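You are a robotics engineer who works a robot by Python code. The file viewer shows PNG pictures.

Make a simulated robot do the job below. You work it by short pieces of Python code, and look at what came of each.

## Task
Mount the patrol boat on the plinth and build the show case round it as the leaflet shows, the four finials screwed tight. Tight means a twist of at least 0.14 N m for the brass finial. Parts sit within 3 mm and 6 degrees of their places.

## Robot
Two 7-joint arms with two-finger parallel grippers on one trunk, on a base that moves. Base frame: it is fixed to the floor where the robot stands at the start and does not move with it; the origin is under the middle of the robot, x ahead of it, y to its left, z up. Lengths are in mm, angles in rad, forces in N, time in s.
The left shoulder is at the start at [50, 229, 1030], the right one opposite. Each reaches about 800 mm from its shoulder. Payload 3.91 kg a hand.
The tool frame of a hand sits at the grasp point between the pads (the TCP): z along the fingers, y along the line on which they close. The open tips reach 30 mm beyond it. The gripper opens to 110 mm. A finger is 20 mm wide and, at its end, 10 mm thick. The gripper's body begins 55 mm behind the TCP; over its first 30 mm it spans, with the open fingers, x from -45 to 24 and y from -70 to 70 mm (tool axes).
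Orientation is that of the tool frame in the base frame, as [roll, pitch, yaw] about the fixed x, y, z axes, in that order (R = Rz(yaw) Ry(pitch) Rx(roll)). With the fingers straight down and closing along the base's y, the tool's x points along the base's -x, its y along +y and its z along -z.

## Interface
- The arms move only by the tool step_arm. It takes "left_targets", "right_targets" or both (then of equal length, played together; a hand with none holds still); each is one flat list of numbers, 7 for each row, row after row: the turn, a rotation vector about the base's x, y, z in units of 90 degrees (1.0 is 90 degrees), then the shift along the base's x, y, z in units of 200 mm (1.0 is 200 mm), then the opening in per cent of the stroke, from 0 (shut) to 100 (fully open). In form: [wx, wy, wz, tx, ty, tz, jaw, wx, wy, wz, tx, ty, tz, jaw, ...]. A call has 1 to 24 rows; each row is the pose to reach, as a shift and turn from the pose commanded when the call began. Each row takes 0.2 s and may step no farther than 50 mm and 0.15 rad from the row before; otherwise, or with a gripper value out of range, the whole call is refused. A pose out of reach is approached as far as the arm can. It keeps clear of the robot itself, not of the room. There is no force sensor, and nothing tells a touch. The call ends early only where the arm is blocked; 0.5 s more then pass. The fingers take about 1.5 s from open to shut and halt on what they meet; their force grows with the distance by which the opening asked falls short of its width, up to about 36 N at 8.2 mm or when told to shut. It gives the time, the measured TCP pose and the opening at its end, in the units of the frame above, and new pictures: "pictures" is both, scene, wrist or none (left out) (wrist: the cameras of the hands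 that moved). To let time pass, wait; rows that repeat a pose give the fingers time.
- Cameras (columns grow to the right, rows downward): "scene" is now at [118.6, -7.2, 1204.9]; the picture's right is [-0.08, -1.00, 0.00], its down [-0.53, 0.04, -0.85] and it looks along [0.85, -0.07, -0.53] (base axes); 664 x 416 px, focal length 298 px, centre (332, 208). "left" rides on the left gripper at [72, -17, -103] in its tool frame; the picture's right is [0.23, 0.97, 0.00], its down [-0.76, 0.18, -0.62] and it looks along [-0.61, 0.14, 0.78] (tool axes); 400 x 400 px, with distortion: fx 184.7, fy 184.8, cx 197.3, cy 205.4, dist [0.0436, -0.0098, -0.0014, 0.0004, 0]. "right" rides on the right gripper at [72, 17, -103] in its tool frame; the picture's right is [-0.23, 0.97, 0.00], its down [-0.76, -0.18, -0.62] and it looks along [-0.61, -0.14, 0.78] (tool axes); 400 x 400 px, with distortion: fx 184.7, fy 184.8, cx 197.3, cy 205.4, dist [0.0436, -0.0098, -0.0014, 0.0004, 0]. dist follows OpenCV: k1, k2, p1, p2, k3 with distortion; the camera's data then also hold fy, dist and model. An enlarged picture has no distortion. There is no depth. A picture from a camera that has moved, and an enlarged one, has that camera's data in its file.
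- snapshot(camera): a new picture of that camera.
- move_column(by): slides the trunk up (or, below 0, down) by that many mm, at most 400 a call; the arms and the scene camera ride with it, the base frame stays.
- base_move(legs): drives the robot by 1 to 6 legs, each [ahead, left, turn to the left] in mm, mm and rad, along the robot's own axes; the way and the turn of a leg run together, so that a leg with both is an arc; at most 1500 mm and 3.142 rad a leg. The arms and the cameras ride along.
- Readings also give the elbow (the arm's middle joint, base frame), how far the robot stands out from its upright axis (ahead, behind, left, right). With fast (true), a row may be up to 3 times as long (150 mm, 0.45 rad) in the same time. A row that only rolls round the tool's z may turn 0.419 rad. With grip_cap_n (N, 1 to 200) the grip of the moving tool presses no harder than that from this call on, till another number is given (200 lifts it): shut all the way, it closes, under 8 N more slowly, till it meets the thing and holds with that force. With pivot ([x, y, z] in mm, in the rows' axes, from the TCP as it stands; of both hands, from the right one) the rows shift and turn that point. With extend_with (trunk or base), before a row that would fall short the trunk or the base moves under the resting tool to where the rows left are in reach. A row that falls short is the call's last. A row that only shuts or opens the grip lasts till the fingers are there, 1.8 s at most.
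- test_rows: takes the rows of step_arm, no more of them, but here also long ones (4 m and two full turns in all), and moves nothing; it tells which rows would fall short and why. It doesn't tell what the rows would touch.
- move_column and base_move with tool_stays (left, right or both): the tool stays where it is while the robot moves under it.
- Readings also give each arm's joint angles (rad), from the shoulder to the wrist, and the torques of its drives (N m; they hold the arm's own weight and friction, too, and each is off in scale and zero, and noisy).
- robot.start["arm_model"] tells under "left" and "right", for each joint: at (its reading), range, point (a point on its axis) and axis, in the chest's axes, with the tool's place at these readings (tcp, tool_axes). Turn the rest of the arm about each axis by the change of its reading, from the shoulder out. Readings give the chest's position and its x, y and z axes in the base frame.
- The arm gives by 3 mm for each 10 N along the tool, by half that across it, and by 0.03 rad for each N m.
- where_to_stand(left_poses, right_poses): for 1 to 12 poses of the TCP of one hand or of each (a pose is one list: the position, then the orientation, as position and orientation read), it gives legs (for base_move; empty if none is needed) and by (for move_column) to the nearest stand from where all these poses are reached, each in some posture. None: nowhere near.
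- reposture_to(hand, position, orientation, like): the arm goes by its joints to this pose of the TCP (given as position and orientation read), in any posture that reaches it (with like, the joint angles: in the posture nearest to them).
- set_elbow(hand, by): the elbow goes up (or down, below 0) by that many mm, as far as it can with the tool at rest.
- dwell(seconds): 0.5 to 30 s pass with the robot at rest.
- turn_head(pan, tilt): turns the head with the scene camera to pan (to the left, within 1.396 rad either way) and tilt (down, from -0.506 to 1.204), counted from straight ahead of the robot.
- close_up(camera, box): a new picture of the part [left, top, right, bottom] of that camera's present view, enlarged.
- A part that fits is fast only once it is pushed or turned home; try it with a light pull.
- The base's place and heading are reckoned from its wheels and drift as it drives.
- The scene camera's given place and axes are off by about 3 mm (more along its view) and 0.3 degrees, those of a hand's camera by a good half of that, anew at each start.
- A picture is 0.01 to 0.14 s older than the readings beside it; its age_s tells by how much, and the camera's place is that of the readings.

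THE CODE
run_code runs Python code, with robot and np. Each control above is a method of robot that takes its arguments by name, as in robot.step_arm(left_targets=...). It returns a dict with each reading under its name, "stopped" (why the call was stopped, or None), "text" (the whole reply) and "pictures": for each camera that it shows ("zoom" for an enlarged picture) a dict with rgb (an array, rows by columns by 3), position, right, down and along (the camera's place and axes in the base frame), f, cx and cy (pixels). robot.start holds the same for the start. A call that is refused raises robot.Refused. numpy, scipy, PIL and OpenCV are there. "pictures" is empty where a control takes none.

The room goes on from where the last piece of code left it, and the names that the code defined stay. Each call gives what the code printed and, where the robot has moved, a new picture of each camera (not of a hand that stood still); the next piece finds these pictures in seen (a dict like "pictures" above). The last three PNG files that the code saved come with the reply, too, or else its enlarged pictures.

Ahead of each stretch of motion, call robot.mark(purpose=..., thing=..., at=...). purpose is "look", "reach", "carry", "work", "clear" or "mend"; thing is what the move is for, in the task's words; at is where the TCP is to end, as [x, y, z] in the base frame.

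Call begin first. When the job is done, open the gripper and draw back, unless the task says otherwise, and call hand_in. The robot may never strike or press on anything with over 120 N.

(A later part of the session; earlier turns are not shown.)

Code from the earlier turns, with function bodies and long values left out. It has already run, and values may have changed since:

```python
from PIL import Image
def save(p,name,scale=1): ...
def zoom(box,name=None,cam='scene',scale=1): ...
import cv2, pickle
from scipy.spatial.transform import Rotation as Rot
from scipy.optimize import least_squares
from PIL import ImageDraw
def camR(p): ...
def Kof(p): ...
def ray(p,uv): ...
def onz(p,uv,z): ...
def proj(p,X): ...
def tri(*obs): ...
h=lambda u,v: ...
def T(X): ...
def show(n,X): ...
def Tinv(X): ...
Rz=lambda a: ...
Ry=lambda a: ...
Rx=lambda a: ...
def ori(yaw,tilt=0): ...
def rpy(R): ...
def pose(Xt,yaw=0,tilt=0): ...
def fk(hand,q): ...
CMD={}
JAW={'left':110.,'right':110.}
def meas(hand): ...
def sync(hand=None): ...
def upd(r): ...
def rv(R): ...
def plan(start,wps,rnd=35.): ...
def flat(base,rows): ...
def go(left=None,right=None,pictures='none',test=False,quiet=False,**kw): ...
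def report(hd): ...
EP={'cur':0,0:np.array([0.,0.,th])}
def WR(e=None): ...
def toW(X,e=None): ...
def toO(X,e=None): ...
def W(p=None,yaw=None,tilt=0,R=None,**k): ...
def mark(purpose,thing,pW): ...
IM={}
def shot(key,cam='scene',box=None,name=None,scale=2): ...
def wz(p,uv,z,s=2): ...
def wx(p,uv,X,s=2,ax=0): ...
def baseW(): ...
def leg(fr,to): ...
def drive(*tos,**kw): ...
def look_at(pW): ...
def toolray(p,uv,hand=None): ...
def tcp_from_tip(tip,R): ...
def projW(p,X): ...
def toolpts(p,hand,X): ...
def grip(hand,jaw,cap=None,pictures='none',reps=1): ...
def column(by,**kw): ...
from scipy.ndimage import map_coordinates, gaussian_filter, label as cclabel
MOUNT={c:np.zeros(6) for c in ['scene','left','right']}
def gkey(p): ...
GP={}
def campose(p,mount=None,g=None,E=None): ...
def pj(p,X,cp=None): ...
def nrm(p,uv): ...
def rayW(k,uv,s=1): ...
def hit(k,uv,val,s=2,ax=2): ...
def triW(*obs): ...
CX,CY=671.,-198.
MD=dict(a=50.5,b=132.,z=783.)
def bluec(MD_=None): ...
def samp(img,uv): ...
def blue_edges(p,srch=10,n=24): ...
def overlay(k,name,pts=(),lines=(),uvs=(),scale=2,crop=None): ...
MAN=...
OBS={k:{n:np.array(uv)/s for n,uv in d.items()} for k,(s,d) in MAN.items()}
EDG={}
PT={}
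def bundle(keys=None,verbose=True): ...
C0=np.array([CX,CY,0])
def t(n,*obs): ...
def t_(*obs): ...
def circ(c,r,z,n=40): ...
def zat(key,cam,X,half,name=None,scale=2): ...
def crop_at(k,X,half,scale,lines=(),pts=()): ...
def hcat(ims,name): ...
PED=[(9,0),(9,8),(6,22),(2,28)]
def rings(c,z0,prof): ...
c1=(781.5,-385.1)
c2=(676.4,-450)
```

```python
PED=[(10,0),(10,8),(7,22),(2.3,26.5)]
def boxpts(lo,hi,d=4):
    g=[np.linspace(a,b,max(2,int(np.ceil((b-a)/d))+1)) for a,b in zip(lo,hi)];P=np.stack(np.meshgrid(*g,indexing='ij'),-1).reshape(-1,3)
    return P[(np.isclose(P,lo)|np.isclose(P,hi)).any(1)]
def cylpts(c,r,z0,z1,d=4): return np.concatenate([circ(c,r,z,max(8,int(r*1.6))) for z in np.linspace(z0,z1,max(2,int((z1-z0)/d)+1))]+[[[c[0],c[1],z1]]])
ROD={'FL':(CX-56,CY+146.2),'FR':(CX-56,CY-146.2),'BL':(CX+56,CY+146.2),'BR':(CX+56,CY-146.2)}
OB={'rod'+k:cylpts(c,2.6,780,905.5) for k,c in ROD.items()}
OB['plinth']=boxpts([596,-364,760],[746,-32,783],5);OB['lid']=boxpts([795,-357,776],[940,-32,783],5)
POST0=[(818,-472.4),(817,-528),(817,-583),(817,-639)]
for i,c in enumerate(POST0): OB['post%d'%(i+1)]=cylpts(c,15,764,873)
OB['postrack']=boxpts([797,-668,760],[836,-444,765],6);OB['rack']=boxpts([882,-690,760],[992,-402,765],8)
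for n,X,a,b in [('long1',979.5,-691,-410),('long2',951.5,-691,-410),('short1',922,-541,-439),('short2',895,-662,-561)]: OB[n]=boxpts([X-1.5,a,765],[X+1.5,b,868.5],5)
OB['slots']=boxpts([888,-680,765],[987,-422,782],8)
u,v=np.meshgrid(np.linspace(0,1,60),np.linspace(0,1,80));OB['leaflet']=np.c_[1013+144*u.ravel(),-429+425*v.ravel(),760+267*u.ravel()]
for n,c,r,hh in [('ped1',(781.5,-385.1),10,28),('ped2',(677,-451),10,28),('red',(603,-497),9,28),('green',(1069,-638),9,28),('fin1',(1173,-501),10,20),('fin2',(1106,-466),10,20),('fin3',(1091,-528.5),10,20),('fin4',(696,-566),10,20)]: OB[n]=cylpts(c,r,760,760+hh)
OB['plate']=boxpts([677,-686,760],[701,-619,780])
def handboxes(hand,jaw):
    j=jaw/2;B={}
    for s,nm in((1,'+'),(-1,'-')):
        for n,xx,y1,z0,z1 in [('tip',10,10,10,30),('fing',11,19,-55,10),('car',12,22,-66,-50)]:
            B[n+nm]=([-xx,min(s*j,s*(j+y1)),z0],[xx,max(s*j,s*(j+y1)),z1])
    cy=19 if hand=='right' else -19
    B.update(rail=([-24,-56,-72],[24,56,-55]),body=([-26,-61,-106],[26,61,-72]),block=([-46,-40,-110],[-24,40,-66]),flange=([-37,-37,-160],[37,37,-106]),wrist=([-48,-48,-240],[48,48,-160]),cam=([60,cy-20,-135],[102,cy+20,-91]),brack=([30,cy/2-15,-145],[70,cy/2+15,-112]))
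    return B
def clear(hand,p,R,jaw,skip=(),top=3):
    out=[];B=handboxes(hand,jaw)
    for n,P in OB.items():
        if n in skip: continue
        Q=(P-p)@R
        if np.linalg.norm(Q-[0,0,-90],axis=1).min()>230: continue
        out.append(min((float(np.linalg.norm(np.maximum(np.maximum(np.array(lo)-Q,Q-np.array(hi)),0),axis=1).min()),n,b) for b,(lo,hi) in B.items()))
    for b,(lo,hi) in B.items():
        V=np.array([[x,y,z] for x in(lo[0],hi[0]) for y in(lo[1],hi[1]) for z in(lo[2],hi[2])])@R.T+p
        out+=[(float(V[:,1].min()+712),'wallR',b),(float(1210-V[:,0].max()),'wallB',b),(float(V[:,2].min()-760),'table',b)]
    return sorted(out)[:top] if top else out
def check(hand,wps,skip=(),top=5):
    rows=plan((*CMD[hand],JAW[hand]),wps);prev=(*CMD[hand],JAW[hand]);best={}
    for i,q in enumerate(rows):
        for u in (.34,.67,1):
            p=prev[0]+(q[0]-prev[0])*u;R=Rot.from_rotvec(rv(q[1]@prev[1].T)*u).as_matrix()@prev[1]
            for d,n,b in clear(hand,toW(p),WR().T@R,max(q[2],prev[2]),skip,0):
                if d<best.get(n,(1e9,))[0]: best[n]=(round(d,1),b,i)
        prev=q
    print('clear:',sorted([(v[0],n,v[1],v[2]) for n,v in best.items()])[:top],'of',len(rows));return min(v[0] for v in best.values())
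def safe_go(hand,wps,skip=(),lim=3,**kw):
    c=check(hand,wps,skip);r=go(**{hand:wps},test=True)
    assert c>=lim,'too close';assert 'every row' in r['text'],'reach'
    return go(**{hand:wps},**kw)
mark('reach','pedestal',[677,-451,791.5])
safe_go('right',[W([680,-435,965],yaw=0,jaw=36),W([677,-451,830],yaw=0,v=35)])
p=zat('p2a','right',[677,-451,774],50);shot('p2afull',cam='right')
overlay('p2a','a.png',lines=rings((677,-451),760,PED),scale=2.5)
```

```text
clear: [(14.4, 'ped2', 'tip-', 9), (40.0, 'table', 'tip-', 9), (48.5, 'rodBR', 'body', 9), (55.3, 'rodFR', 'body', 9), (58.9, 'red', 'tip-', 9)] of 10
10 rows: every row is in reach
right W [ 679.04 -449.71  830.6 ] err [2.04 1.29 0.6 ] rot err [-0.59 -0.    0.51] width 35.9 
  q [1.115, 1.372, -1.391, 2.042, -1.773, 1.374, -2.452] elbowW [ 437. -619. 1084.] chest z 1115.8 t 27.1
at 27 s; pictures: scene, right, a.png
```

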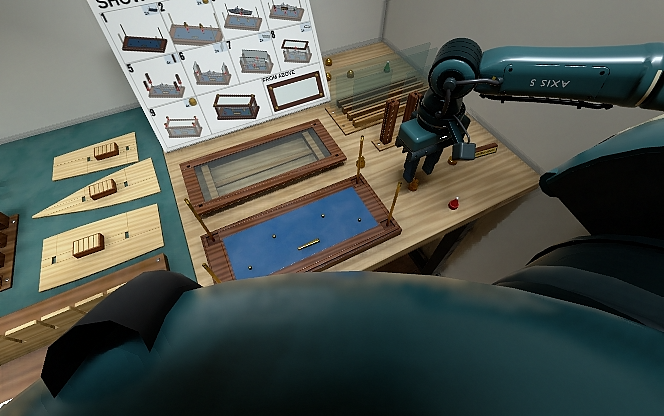

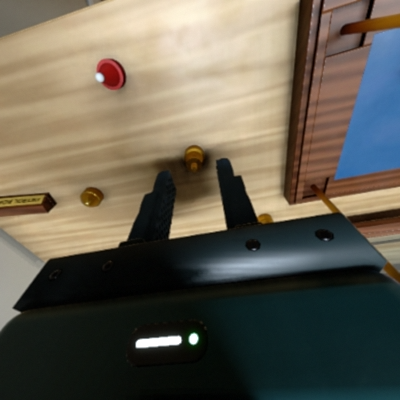

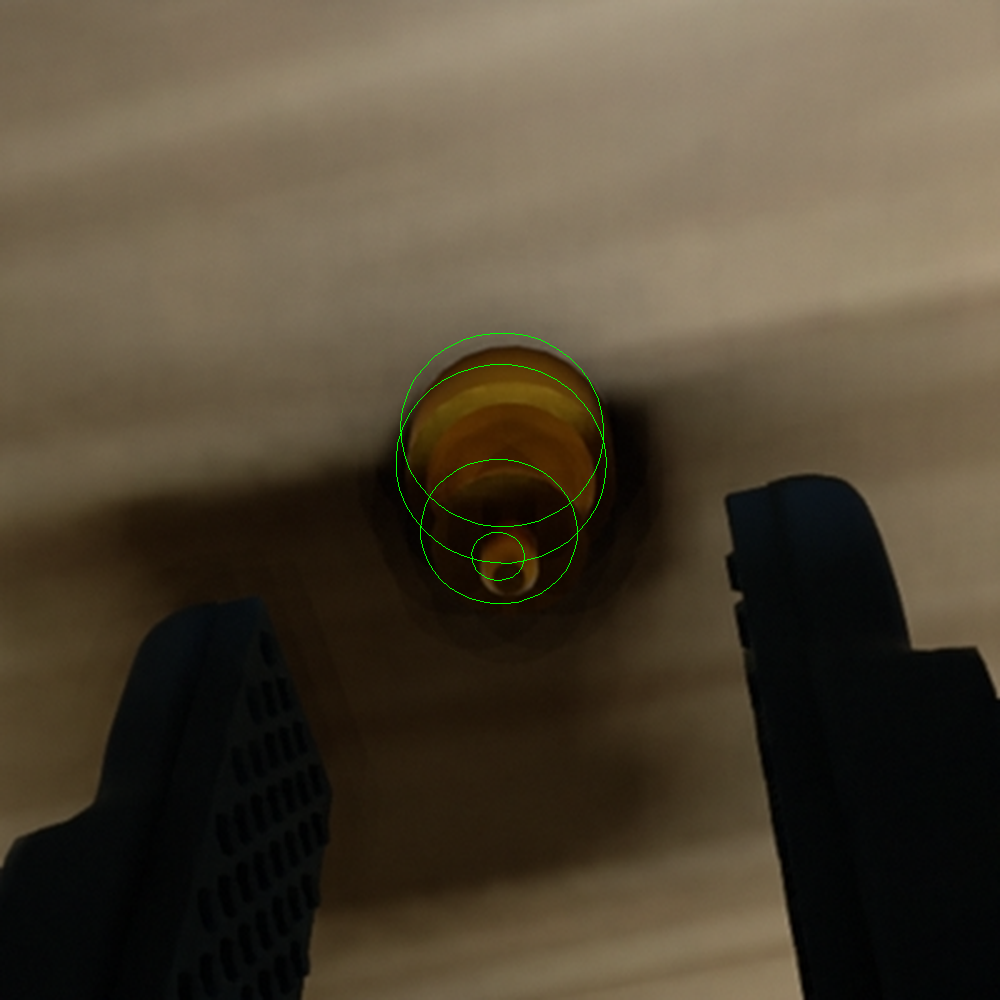

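```python
def rd_pose(st,hd): return np.array(st[hd+'_position'],float),Rot.from_euler('xyz',st[hd+'_orientation']).as_matrix()
CIT={}
def update_cit():
    for hd in('left','right'):
        L={}
        for k,p in IM.items():
            if p['cam']==hd:
                P0,R=rd_pose(p['st'],hd);L[gkey(p)]=(R.T@(p['position']-P0),R.T@camR(p))
        CIT[hd]=(np.mean([a for a,b in L.values()],0),Rot.from_matrix([b for a,b in L.values()]).mean().as_matrix());print(hd,len(L),CIT[hd][0])
update_cit()
def prior_g(p):
    if p['cam']=='scene': return np.zeros(6),np.array([.7,.7,.7,1.5,1.5,1.5])
    P0,R=rd_pose(p['st'],p['cam']);t0,R0=CIT[p['cam']];Rc=camR(p)
    return np.r_[Rc.T@(P0+R@t0-p['position']),rv(Rc.T@R@R0)*1000]/2,np.array([.55,.55,.55,1.1,1.1,1.1])
def locate(keys,srch=8,free_epoch=False,loose=1,verbose=True):
    keys=[keys] if isinstance(keys,str) else keys;p0=IM[keys[0]];g0,sg=prior_g(p0);sg=sg*loose;GP[gkey(p0)]=g0;C=bluec();allp=dict(PT,FL=C[0],FR=C[1],BR=C[2],BL=C[3])
    for it in range(2):
        NE={}
        for k in keys:
            EDG[k]=blue_edges(IM[k],srch if it==0 else 3)
            if EDG[k]: NE[k]=(np.array([e for e,u in EDG[k]]),nrm(IM[k],[u for e,u in EDG[k]]))
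        def res(x,det=False):
            r=[np.zeros(0)]
            for k in keys:
                p=IM[k];cp=campose(p,g=x)
                if OBS.get(k): r.append((pj(p,[allp[n] for n in OBS[k]],cp)-np.array(list(OBS[k].values()))).ravel()/.6)
                if k in NE:
                    c=(C-cp[0])@cp[1];l=np.cross(c,np.roll(c,-1,0));l/=np.linalg.norm(l[:,:2],axis=1)[:,None];r.append((l[NE[k][0]]*NE[k][1]).sum(1)*p['f']/.6)
            r=np.concatenate(r)
            if det: return r*.6
            return np.r_[np.sign(r)*np.sqrt(2*(np.sqrt(1+r*r)-1)),(x-g0)/sg]
        s=least_squares(res,GP[gkey(p0)]);GP[gkey(p0)]=s.x
    r=res(s.x,True)
    if verbose: print('locate',keys,'n',len(r),'edges',np.bincount(np.concatenate([NE[k][0] for k in NE]+[np.zeros(0,int)]).astype(int),minlength=4),'rms',round(float(np.sqrt(np.mean(r**2))),2) if len(r) else '-','g-g0',s.x-g0)
def cam_in_tool(hd):
    t0,R0=CIT[hd];m=MOUNT[hd];return t0+R0@m[:3],R0@cv2.Rodrigues(m[3:]*1e-3)[0]
def toolW(k):
    p=IM[k];o,Rc=campose(p);t0,R0=cam_in_tool(p['cam']);R=Rc@R0.T;return o-R@t0,R
def cmdW(hd): return toW(CMD[hd][0]),WR().T@CMD[hd][1]
def toolerr(k):
    hd=IM[k]['cam'];P,R=toolW(k);Pc,Rc=cmdW(hd);print('tool by vision',P,'minus cmd',P-Pc,'rot',rv(R@Rc.T)*1000);return P-Pc
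def fit_curves(views,x0,srch=5,iters=3,sig=None,verbose=True):
    """views: list of (key, f) with f(x)-> list of 3D polylines in W"""
    x=np.array(x0,float)
    for it in range(iters):
        data=[]
        for k,f in views:
            p=IM[k];rgb=gaussian_filter(np.sqrt(p['rgb'].astype(float)+2),(.7,.7,0));cs=f(x);U=np.concatenate([pj(p,c) for c in cs]);Tg=np.concatenate([np.gradient(pj(p,c),axis=0) for c in cs]);Tg/=np.linalg.norm(Tg,axis=1)[:,None];Nn=np.c_[-Tg[:,1],Tg[:,0]]
            sr=srch if it==0 else max(2,srch/(it+1));s=np.arange(-sr,sr+.01,.25);g=U[:,None,None,:]+s[None,:,None,None]*Nn[:,None,None,:]+np.array([-1.5,0,1.5])[None,None,:,None]*Tg[:,None,None,:]
            G=sum(np.gradient(samp(rgb[...,c],g).mean(2),axis=1)**2 for c in range(3))**.5;i=G.argmax(1);st=G.max(1);ok=(i>0)&(i<len(s)-1)&(U>3).all(1)&(U<np.array(p['rgb'].shape[1::-1])-3).all(1)
            data.append((p,campose(p),f,U+s[i][:,None]*Nn,Nn,ok*np.minimum(st/max(np.percentile(st,70),1e-6),1)))
        def res(y):
            r=np.concatenate([((np.concatenate([pj(p,c,cp) for c in f(y)])-Q)*Nn).sum(1)*w for p,cp,f,Q,Nn,w in data])
            r=np.sign(r)*np.sqrt(np.log1p(r*r))
            return r if sig is None else np.r_[r,(y-np.array(x0))/np.array(sig)]
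        so=least_squares(res,x,diff_step=None,x_scale=1.0);x=so.x
    if verbose: print('fit',x,'med',round(float(np.median(abs(so.fun))),2))
    return x
def arc(c,r,z,a0,a1,n=20): a=np.linspace(a0,a1,n);return np.c_[c[0]+r*np.cos(a),c[1]+r*np.sin(a),np.full(n,z)]
def toward(k,c): o=campose(IM[k])[0];return np.arctan2(o[1]-c[1],o[0]-c[0])
shot('p2aB',cam='right',box=[280,0,400,200]);locate(['p2afull','p2aB']);toolerr('p2afull')
a=toward('p2a',(677,-451))
f=lambda x:[arc(x,x[2],760,a-1.3,a+1.3),arc(x,x[2],760+x[3],a-1.3,a+1.3)]
x=fit_curves([('p2a',f)],[678,-450.3,10,8],srch=4)
overlay('p2a','a.png',lines=f(x)+rings(x,760,PED[2:]),scale=2.5)
```

```text
left 5 [  72.92  -16.2  -102.29]
right 4 [  72.97   18.29 -103.76]
locate ['p2afull', 'p2aB'] n 35 edges [ 2 24  9  0] rms 0.11 g-g0 [-0.77 -0.86  0.15  0.56 -0.58 -0.48]
tool by vision [ 677.87 -450.33  830.1 ] minus cmd [0.87 0.67 0.1 ] rot [-0.33  0.82  0.36]
fit [ 677.79 -451.22   10.08    8.42] med 0.12
at 27 s; pictures: a.png
```

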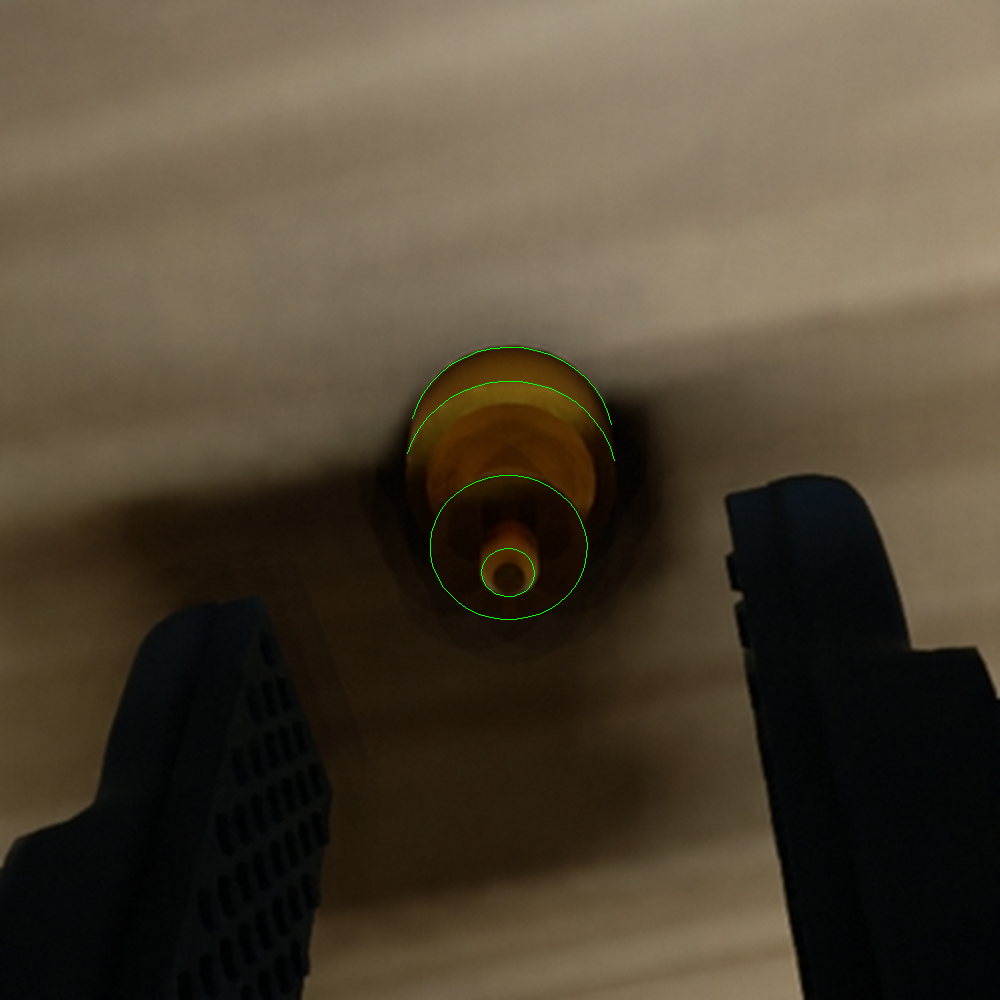

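```python
def vsync(k):
    hd=IM[k]['cam'];P,R=toolW(k);CMD[hd]=(toO(P),WR()@R)
vsync('p2afull')
go(right=[W([677.8,-451.2,791.3],yaw=0,v=16,jaw=30)])
grip('right',0,cap=18)
shot('p2bfull',cam='right');shot('p2bB',cam='right',box=[280,0,400,200]);locate(['p2bfull','p2bB']);toolerr('p2bfull')
zat('p2b','right',[677.8,-451.2,774],50)
f=lambda x:[arc(x,10.05,760,a-1.0,a+1.0),arc(x,10.05,768.4,a-1.0,a+1.0)]
x=fit_curves([('p2b',f)],[677.8,-451.2],srch=5)
overlay('p2b','a.png',lines=f(x)+rings(x,760,PED[2:]),scale=2.5)
zat('p2bs','scene',[677.8,-451.2,785],35,name='b.png')
```

```text
right W [ 674.92 -449.5   791.7 ] err [-2.88  1.7   0.4 ] rot err [-0.59  2.    0.51] width 29.6 
  q [1.044, 1.34, -1.431, 1.993, -1.838, 1.283, -2.449] elbowW [ 444. -618. 1073.] chest z 1115.8 t 28.3
right W [ 675.02 -449.53  791.6 ] err [-2.78  1.67  0.3 ] rot err [-0.59  2.    0.51] width 19.0 
  q [1.044, 1.339, -1.429, 1.993, -1.838, 1.283, -2.449] elbowW [ 444. -618. 1073.] chest z 1115.8 t 29.2
locate ['p2bfull', 'p2bB'] n 13 edges [ 0 12  1  0] rms 0.22 g-g0 [-0.77  0.11  0.68 -0.2  -0.66 -0.03]
tool by vision [ 676.47 -451.26  791.2 ] minus cmd [-1.33 -0.06 -0.1 ] rot [-1.46  2.67 -0.12]
fit [ 677.17 -451.31] med 0.37
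at 29 s; pictures: scene, right, a.png, b.png
```

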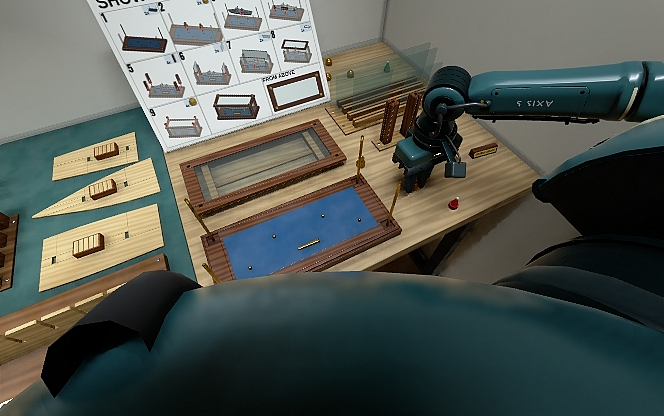

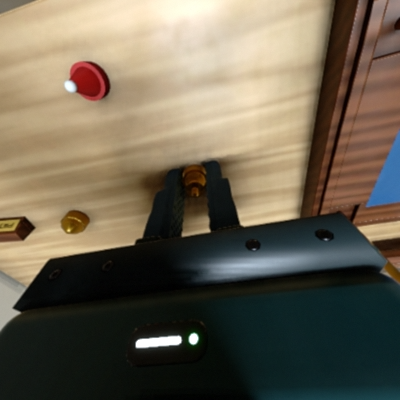

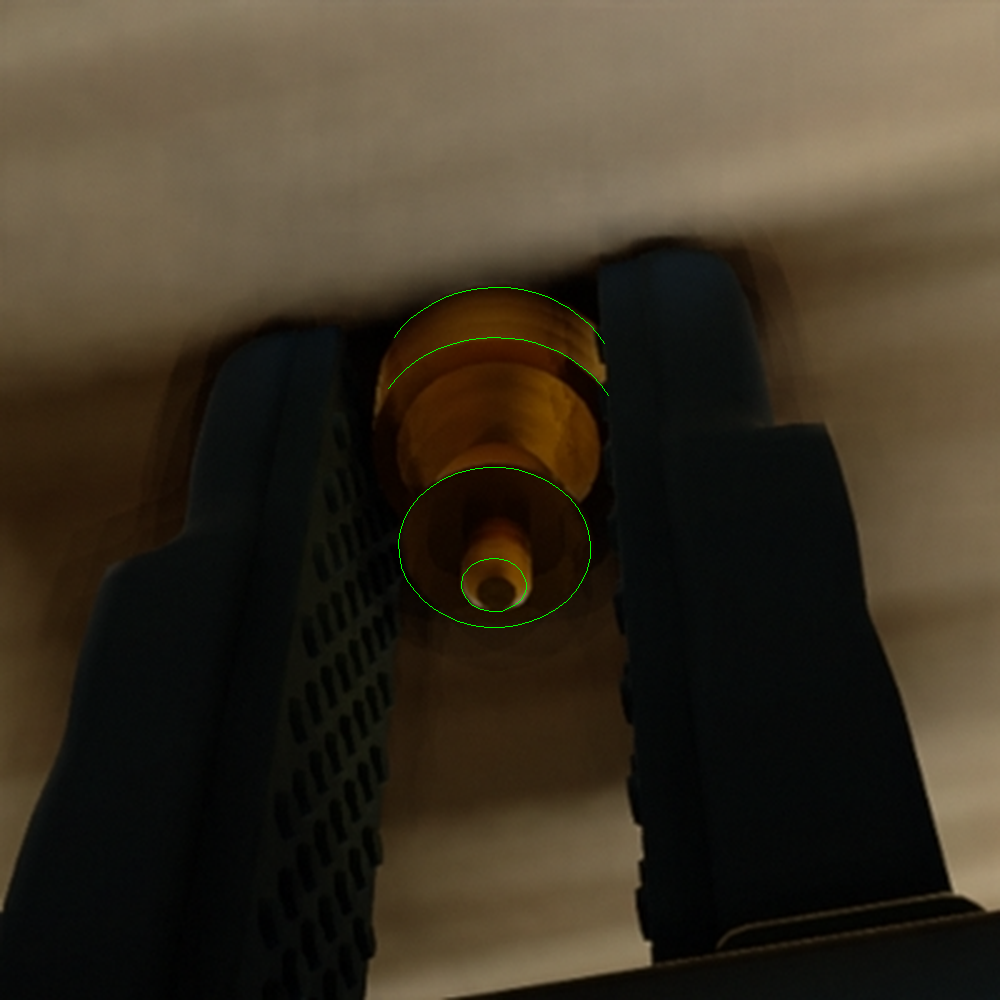

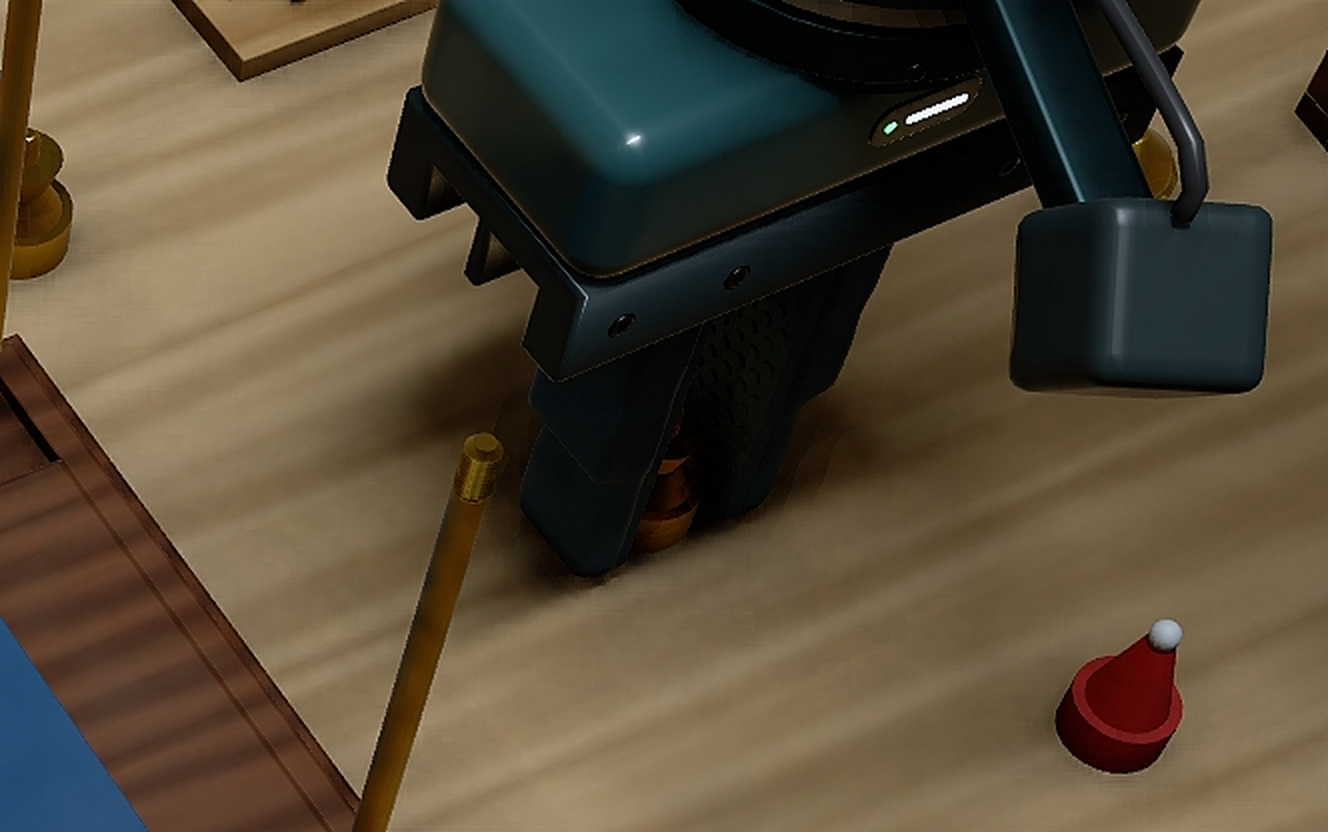

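```python
def intool(k,X): P,R=toolW(k);return R.T@(np.array(X,float)-P)
HOLD=intool('p2bfull',[x[0],x[1],760]);print('held at',HOLD)
del OB['ped2']
ZT=783.3
pinA=np.array([CX+12.1,CY+48.1]);pinB=np.array([CX+12.1,CY-48.1])
R0=ori(0)
tg=np.r_[pinA,ZT]-R0@HOLD
mark('carry','pedestal',tg)
safe_go('right',[W([677,-451,872],yaw=0,v=35),W([tg[0],tg[1],872],yaw=0),W(tg+[0,0,12],yaw=0,v=25)],skip=('table',),lim=0.5)
def wshots(key,cam='right',boxes=([0,0,200,200],[200,0,400,200],[100,50,300,250]),**kw):
    shot(key+'full',cam=cam);ks=[]
    for i,b in enumerate(boxes): shot(key+'q%d'%i,cam=cam,box=b);ks.append(key+'q%d'%i)
    locate(ks,**kw);return toolerr(key+'full')
wshots('p2c')
P_,R_=toolW('p2cfull');c=P_+R_@HOLD;print('part at',c,'off',c[:2]-pinA)
zat('p2c','right',c+[0,0,14],50);a=toward('p2c',c)
f=lambda x:[arc(x,10.05,c[2],a-1.0,a+1.0),arc(x,10.05,c[2]+8.4,a-1.0,a+1.0)]
x=fit_curves([('p2c',f)],c[:2],srch=4);print('off',x-pinA)
overlay('p2c','a.png',lines=f(x)+rings(x,c[2],PED[2:])+rings(pinA,ZT,[(2.7,0),(2.7,5)]),scale=2.5)
overlay('p2cfull','b.png',lines=[np.linspace(bluec()[i],bluec()[(i+1)%4],20) for i in range(4)],pts=[PT[n] for n in('pA','pB','pL','pR')],scale=3)
```

```text
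held at [-0.78 -0.01 31.2 ]
clear: [(7.4, 'table', 'tip+', 0), (13.5, 'plinth', 'tip+', 12), (29.7, 'rodBR', 'rail', 6), (39.1, 'rodBL', 'body', 12), (42.3, 'rodFR', 'rail', 4)] of 13
13 rows: every row is in reach
right W [ 681.91 -150.01  824.2 ] err [-0.41 -0.11 -2.3 ] rot err [-0.59  2.   -1.49] width 0.0 
  q [1.211, 0.483, -1.501, 1.95, -1.902, 1.595, -1.681] elbowW [ 631. -444. 1016.] chest z 1111.9 t 32.2
locate ['p2cq0', 'p2cq1', 'p2cq2'] n 47 edges [25  0  8 14] rms 0.09 g-g0 [ 0.2  -0.54  0.42  0.47 -0.62  0.8 ]
tool by vision [ 681.74 -150.6   823.9 ] minus cmd [-0.59 -0.7  -2.6 ] rot [ 0.11  2.32 -2.82]
part at [ 682.44 -150.6   792.7 ] off [-0.66 -0.7 ]
fit [ 682.45 -150.49] med 0.31
off [-0.65 -0.59]
at 32 s; pictures: scene, right, a.png, b.png
```

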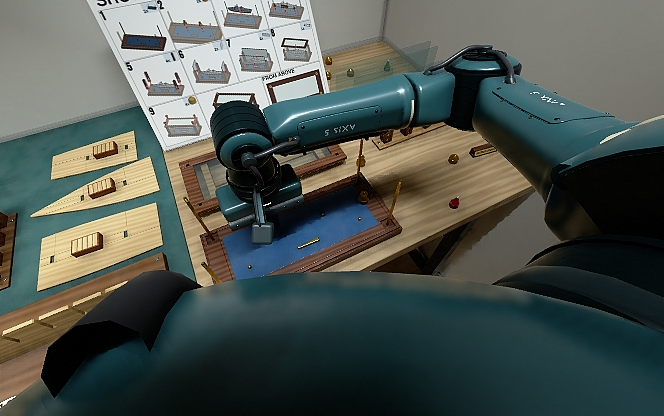

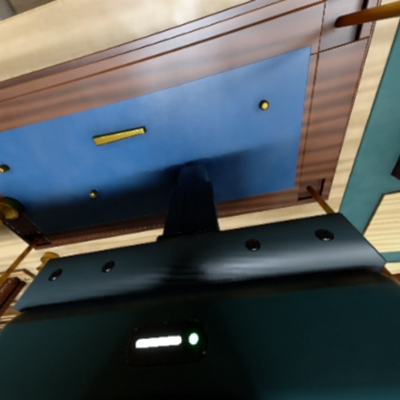

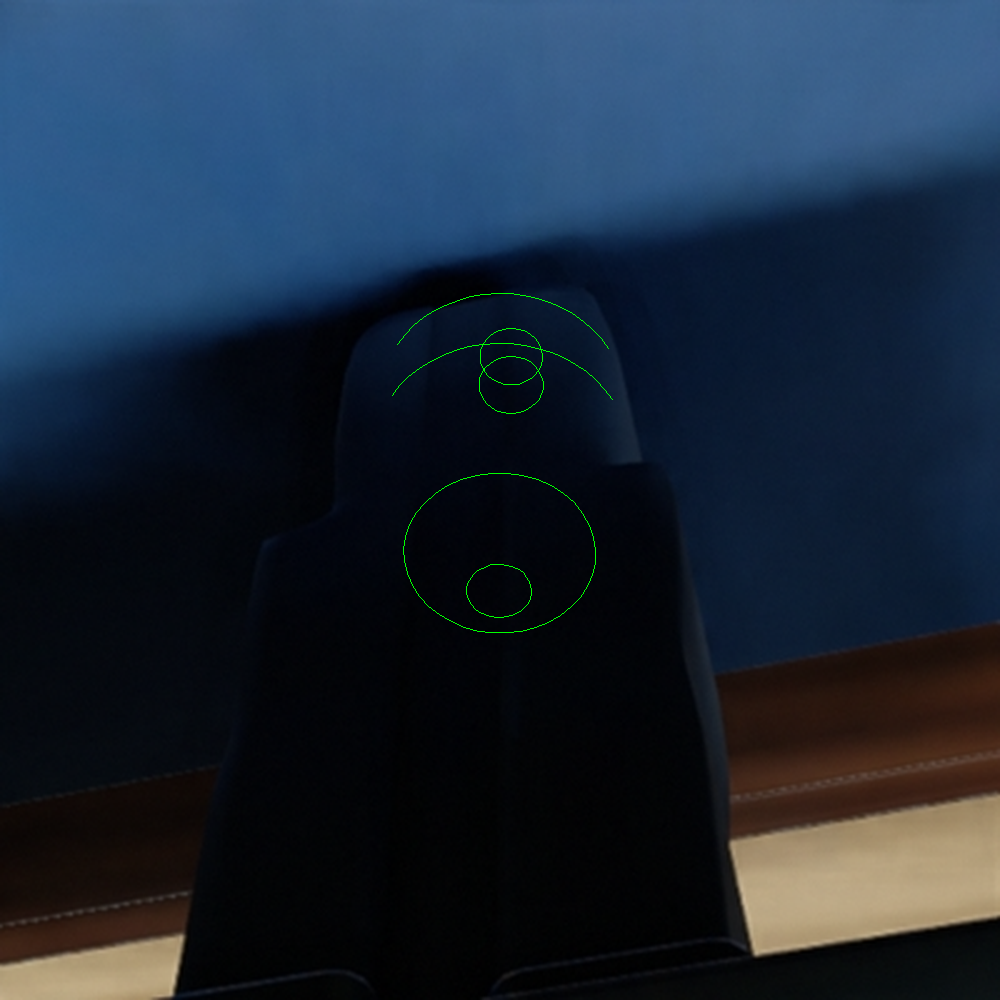

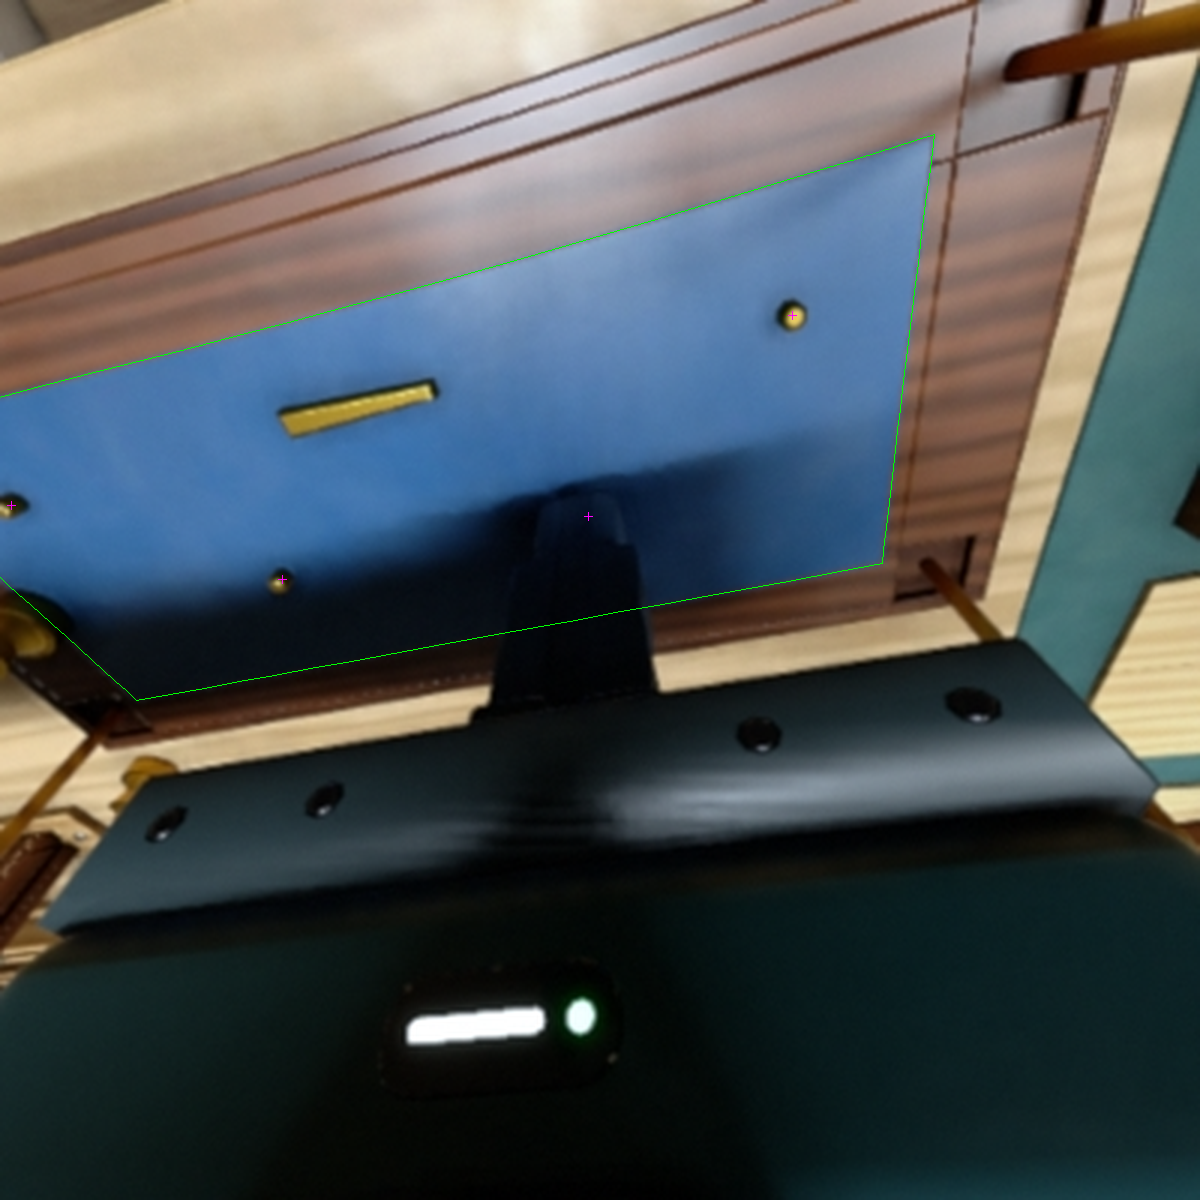

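```python
X=hit('p2cfull',(20,630),795,3);print(X)
shot('d0',box=[310,165,421,235],name='a.png')
shot('d0R',cam='right',box=[0,175,70,245],name='b.png')
shot('d0plinth',box=[190,125,420,290]);locate(['d0plinth','d0'])
```

```text
[ 677.66 -324.2   795.  ]
locate ['d0plinth', 'd0'] n 49 edges [24 12  3 10] rms 0.09 g-g0 [-0.1   0.18  0.62 -0.21 -0.19  0.17]
at 32 s; pictures: a.png, b.png
```

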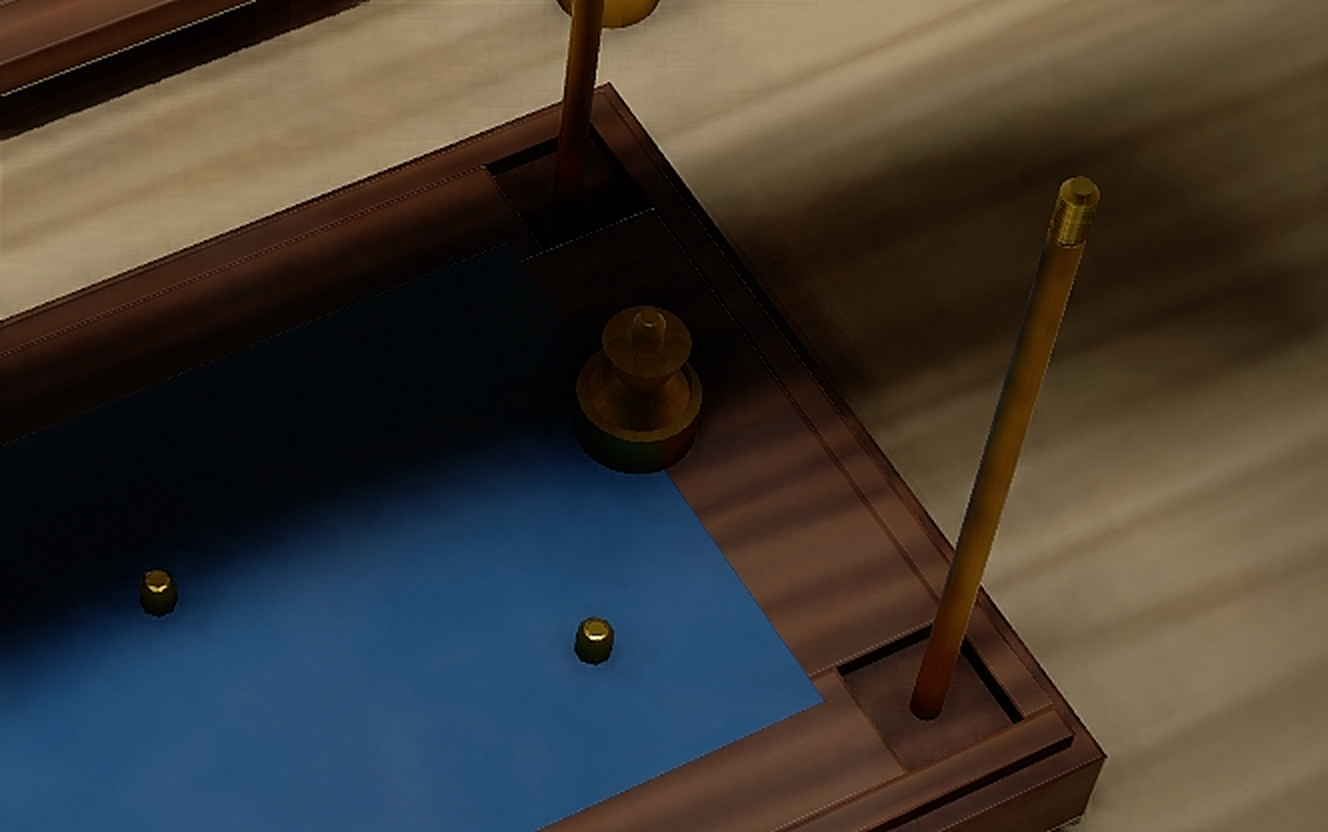

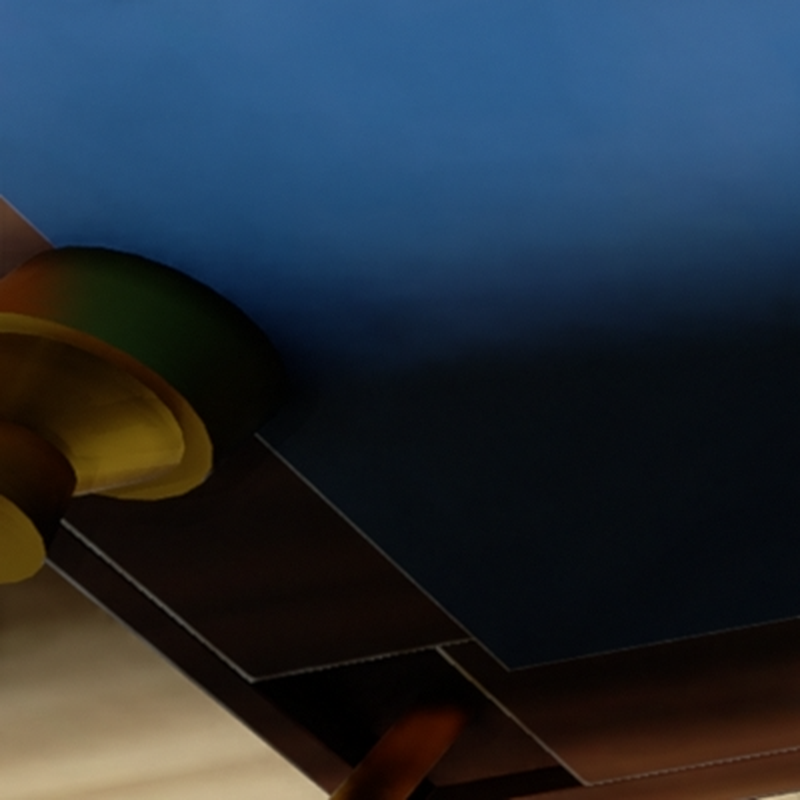

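```python
shot('d0L',cam='left',box=[60,0,360,300],name='b.png',scale=3)
c=hit('d0',(648,318),ZT+27.5);print(c)
a1=toward('d0',c);a2=toward('d0R',c)
def pedcurves(x,z,a,span=1.2): return [arc(x,10.05,z,a-span,a+span),arc(x,10.05,z+8.4,a-span,a+span)]
xd=fit_curves([('d0',lambda x:pedcurves(x,ZT,a1)+[circ(x,7,ZT+22)])],c[:2],srch=5)
def bright(k,g=.5):
    p=dict(IM[k]);p['rgb']=(255*(p['rgb']/255.)**g).astype(np.uint8);IM['_b']=p;return '_b'
hcat([crop_at(bright('d0'),[*xd,ZT+14],60,5,rings(xd,ZT,[(10,0),(10,8.4),(8.2,8.4),(7,22),(2.4,26.5)]))],'a.png')
IM.pop('_b')
Image.fromarray((255*(IM['p2b']['rgb']/255.)**.45).astype(np.uint8)).resize((1200,1200),Image.LANCZOS).save('c.png')
```

```text
[ 679.77 -329.5   810.8 ]
fit [ 679.4  -329.68] med 0.23
at 32 s; pictures: b.png, a.png, c.png
```

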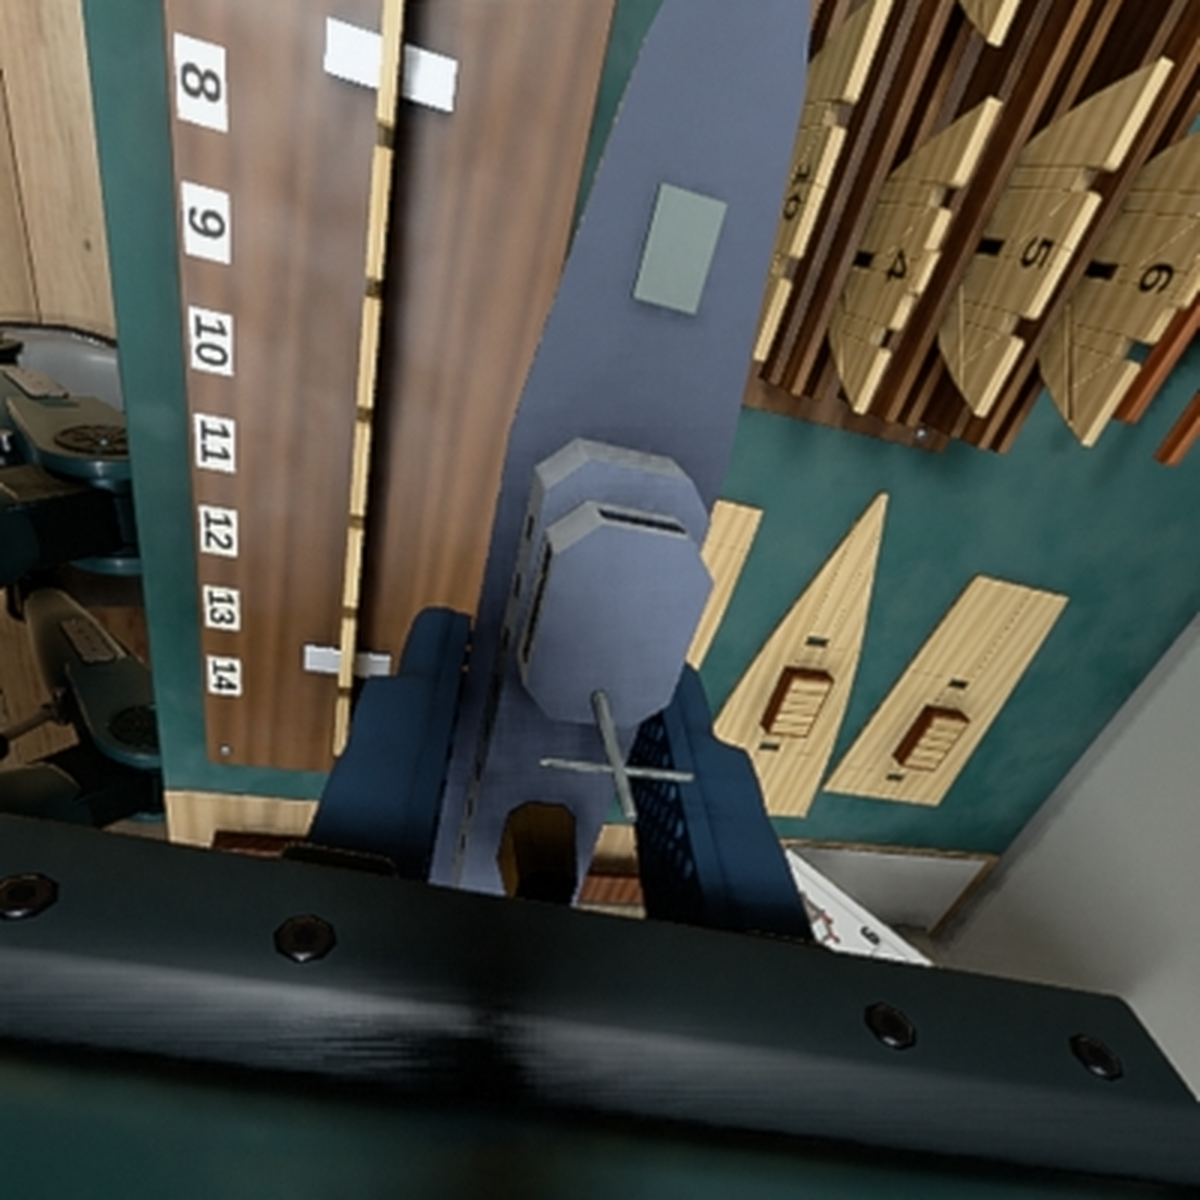

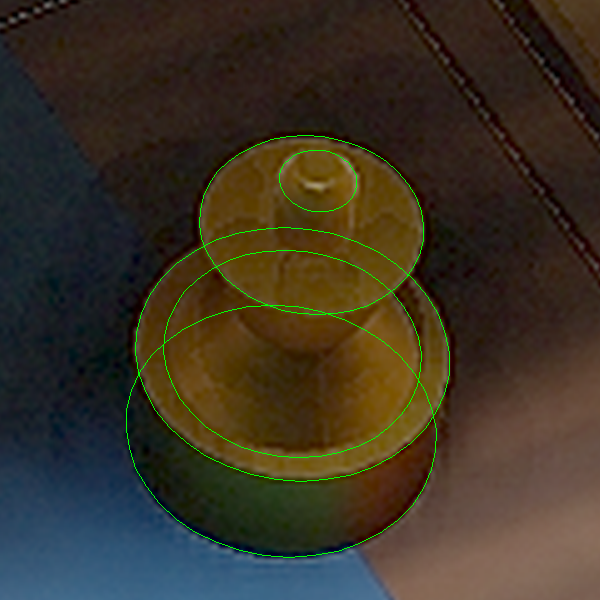

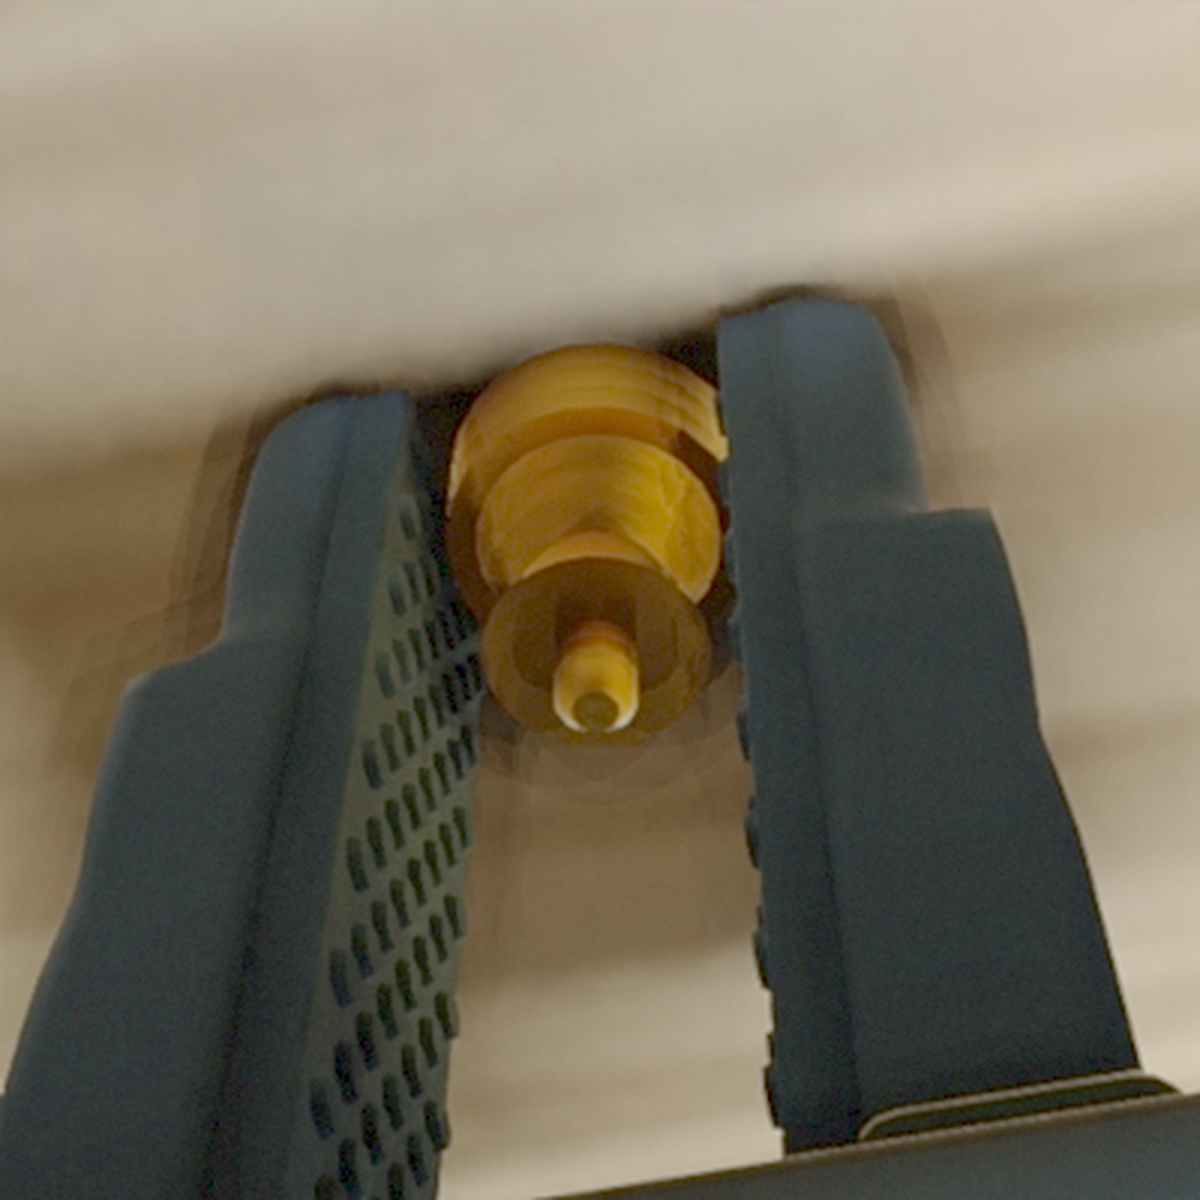

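```python
_hb=handboxes
def handboxes(hand,jaw):
    B=_hb(hand,jaw);cy=19 if hand=='right' else -19
    B['block']=([-46,-30,-115],[-24,30,-74]);B['cam']=([74,cy-20,-135],[104,cy+20,-92]);B['cam2']=([59,cy-20,-135],[74,cy+20,-101]);return B
vsync('p2cfull')
Rp=ori(0,0.16)
gp=tcp_from_tip([xd[0],xd[1],ZT+11.4],Rp)+[1.3,0,0]
OB['ped2']=cylpts(xd,7,ZT+15,ZT+28)
mark('mend','pedestal',gp)
safe_go('right',[W([678,-190,862],R=ori(0,.06),jaw=14),W(gp+[0,25,38],R=Rp,jaw=30,rnd=15),W(gp+[0,0,22],R=Rp,v=15)],lim=3)
wshots('p2d',boxes=([200,0,400,200],[200,60,340,200]))
zat('p2d','right',[*xd,ZT+14],50);a=toward('p2d',xd)
x=fit_curves([('p2d',lambda x:pedcurves(x,ZT,a))],xd,srch=5)
overlay(bright('p2d'),'a.png',lines=rings(x,ZT,PED),scale=2.5);IM.pop('_b')
print(clear('right',gp,Rp,26,top=5))
```

```text
clear: [(8.5, 'ped2', 'tip-', 6), (16.3, 'plinth', 'tip-', 0), (22.6, 'rodFR', 'body', 6), (25.9, 'rodBR', 'block', 6), (39.3, 'table', 'tip-', 0)] of 7
7 rows: every row is in reach
right W [ 674.47 -330.7   849.1 ] err [-1.46 -1.01  2.78] rot err [ 1.59 -3.99  9.77] width 30.1 
  q [1.197, 1.145, -1.45, 2.283, -1.981, 1.435, -1.99] elbowW [ 502. -595. 1061.] chest z 1111.9 t 34.0
locate ['p2dq0', 'p2dq1'] n 39 edges [13  1 25  0] rms 0.12 g-g0 [ 0.2  -0.63  0.14  0.57 -0.29  0.76]
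tool by vision [ 674.06 -331.07  847.87] minus cmd [-1.87 -1.39  1.55] rot [ 2.07 -3.12  8.37]
fit [ 679.72 -329.68] med 0.13
[(6.071249906833485, 'ped2', 'tip+'), (10.108232395897312, 'plinth', 'tip+'), (14.874974925189322, 'rodBR', 'block'), (18.240962730222975, 'rodFR', 'flange'), (33.10681793385743, 'table', 'tip+')]
at 34 s; pictures: scene, right, a.png
```

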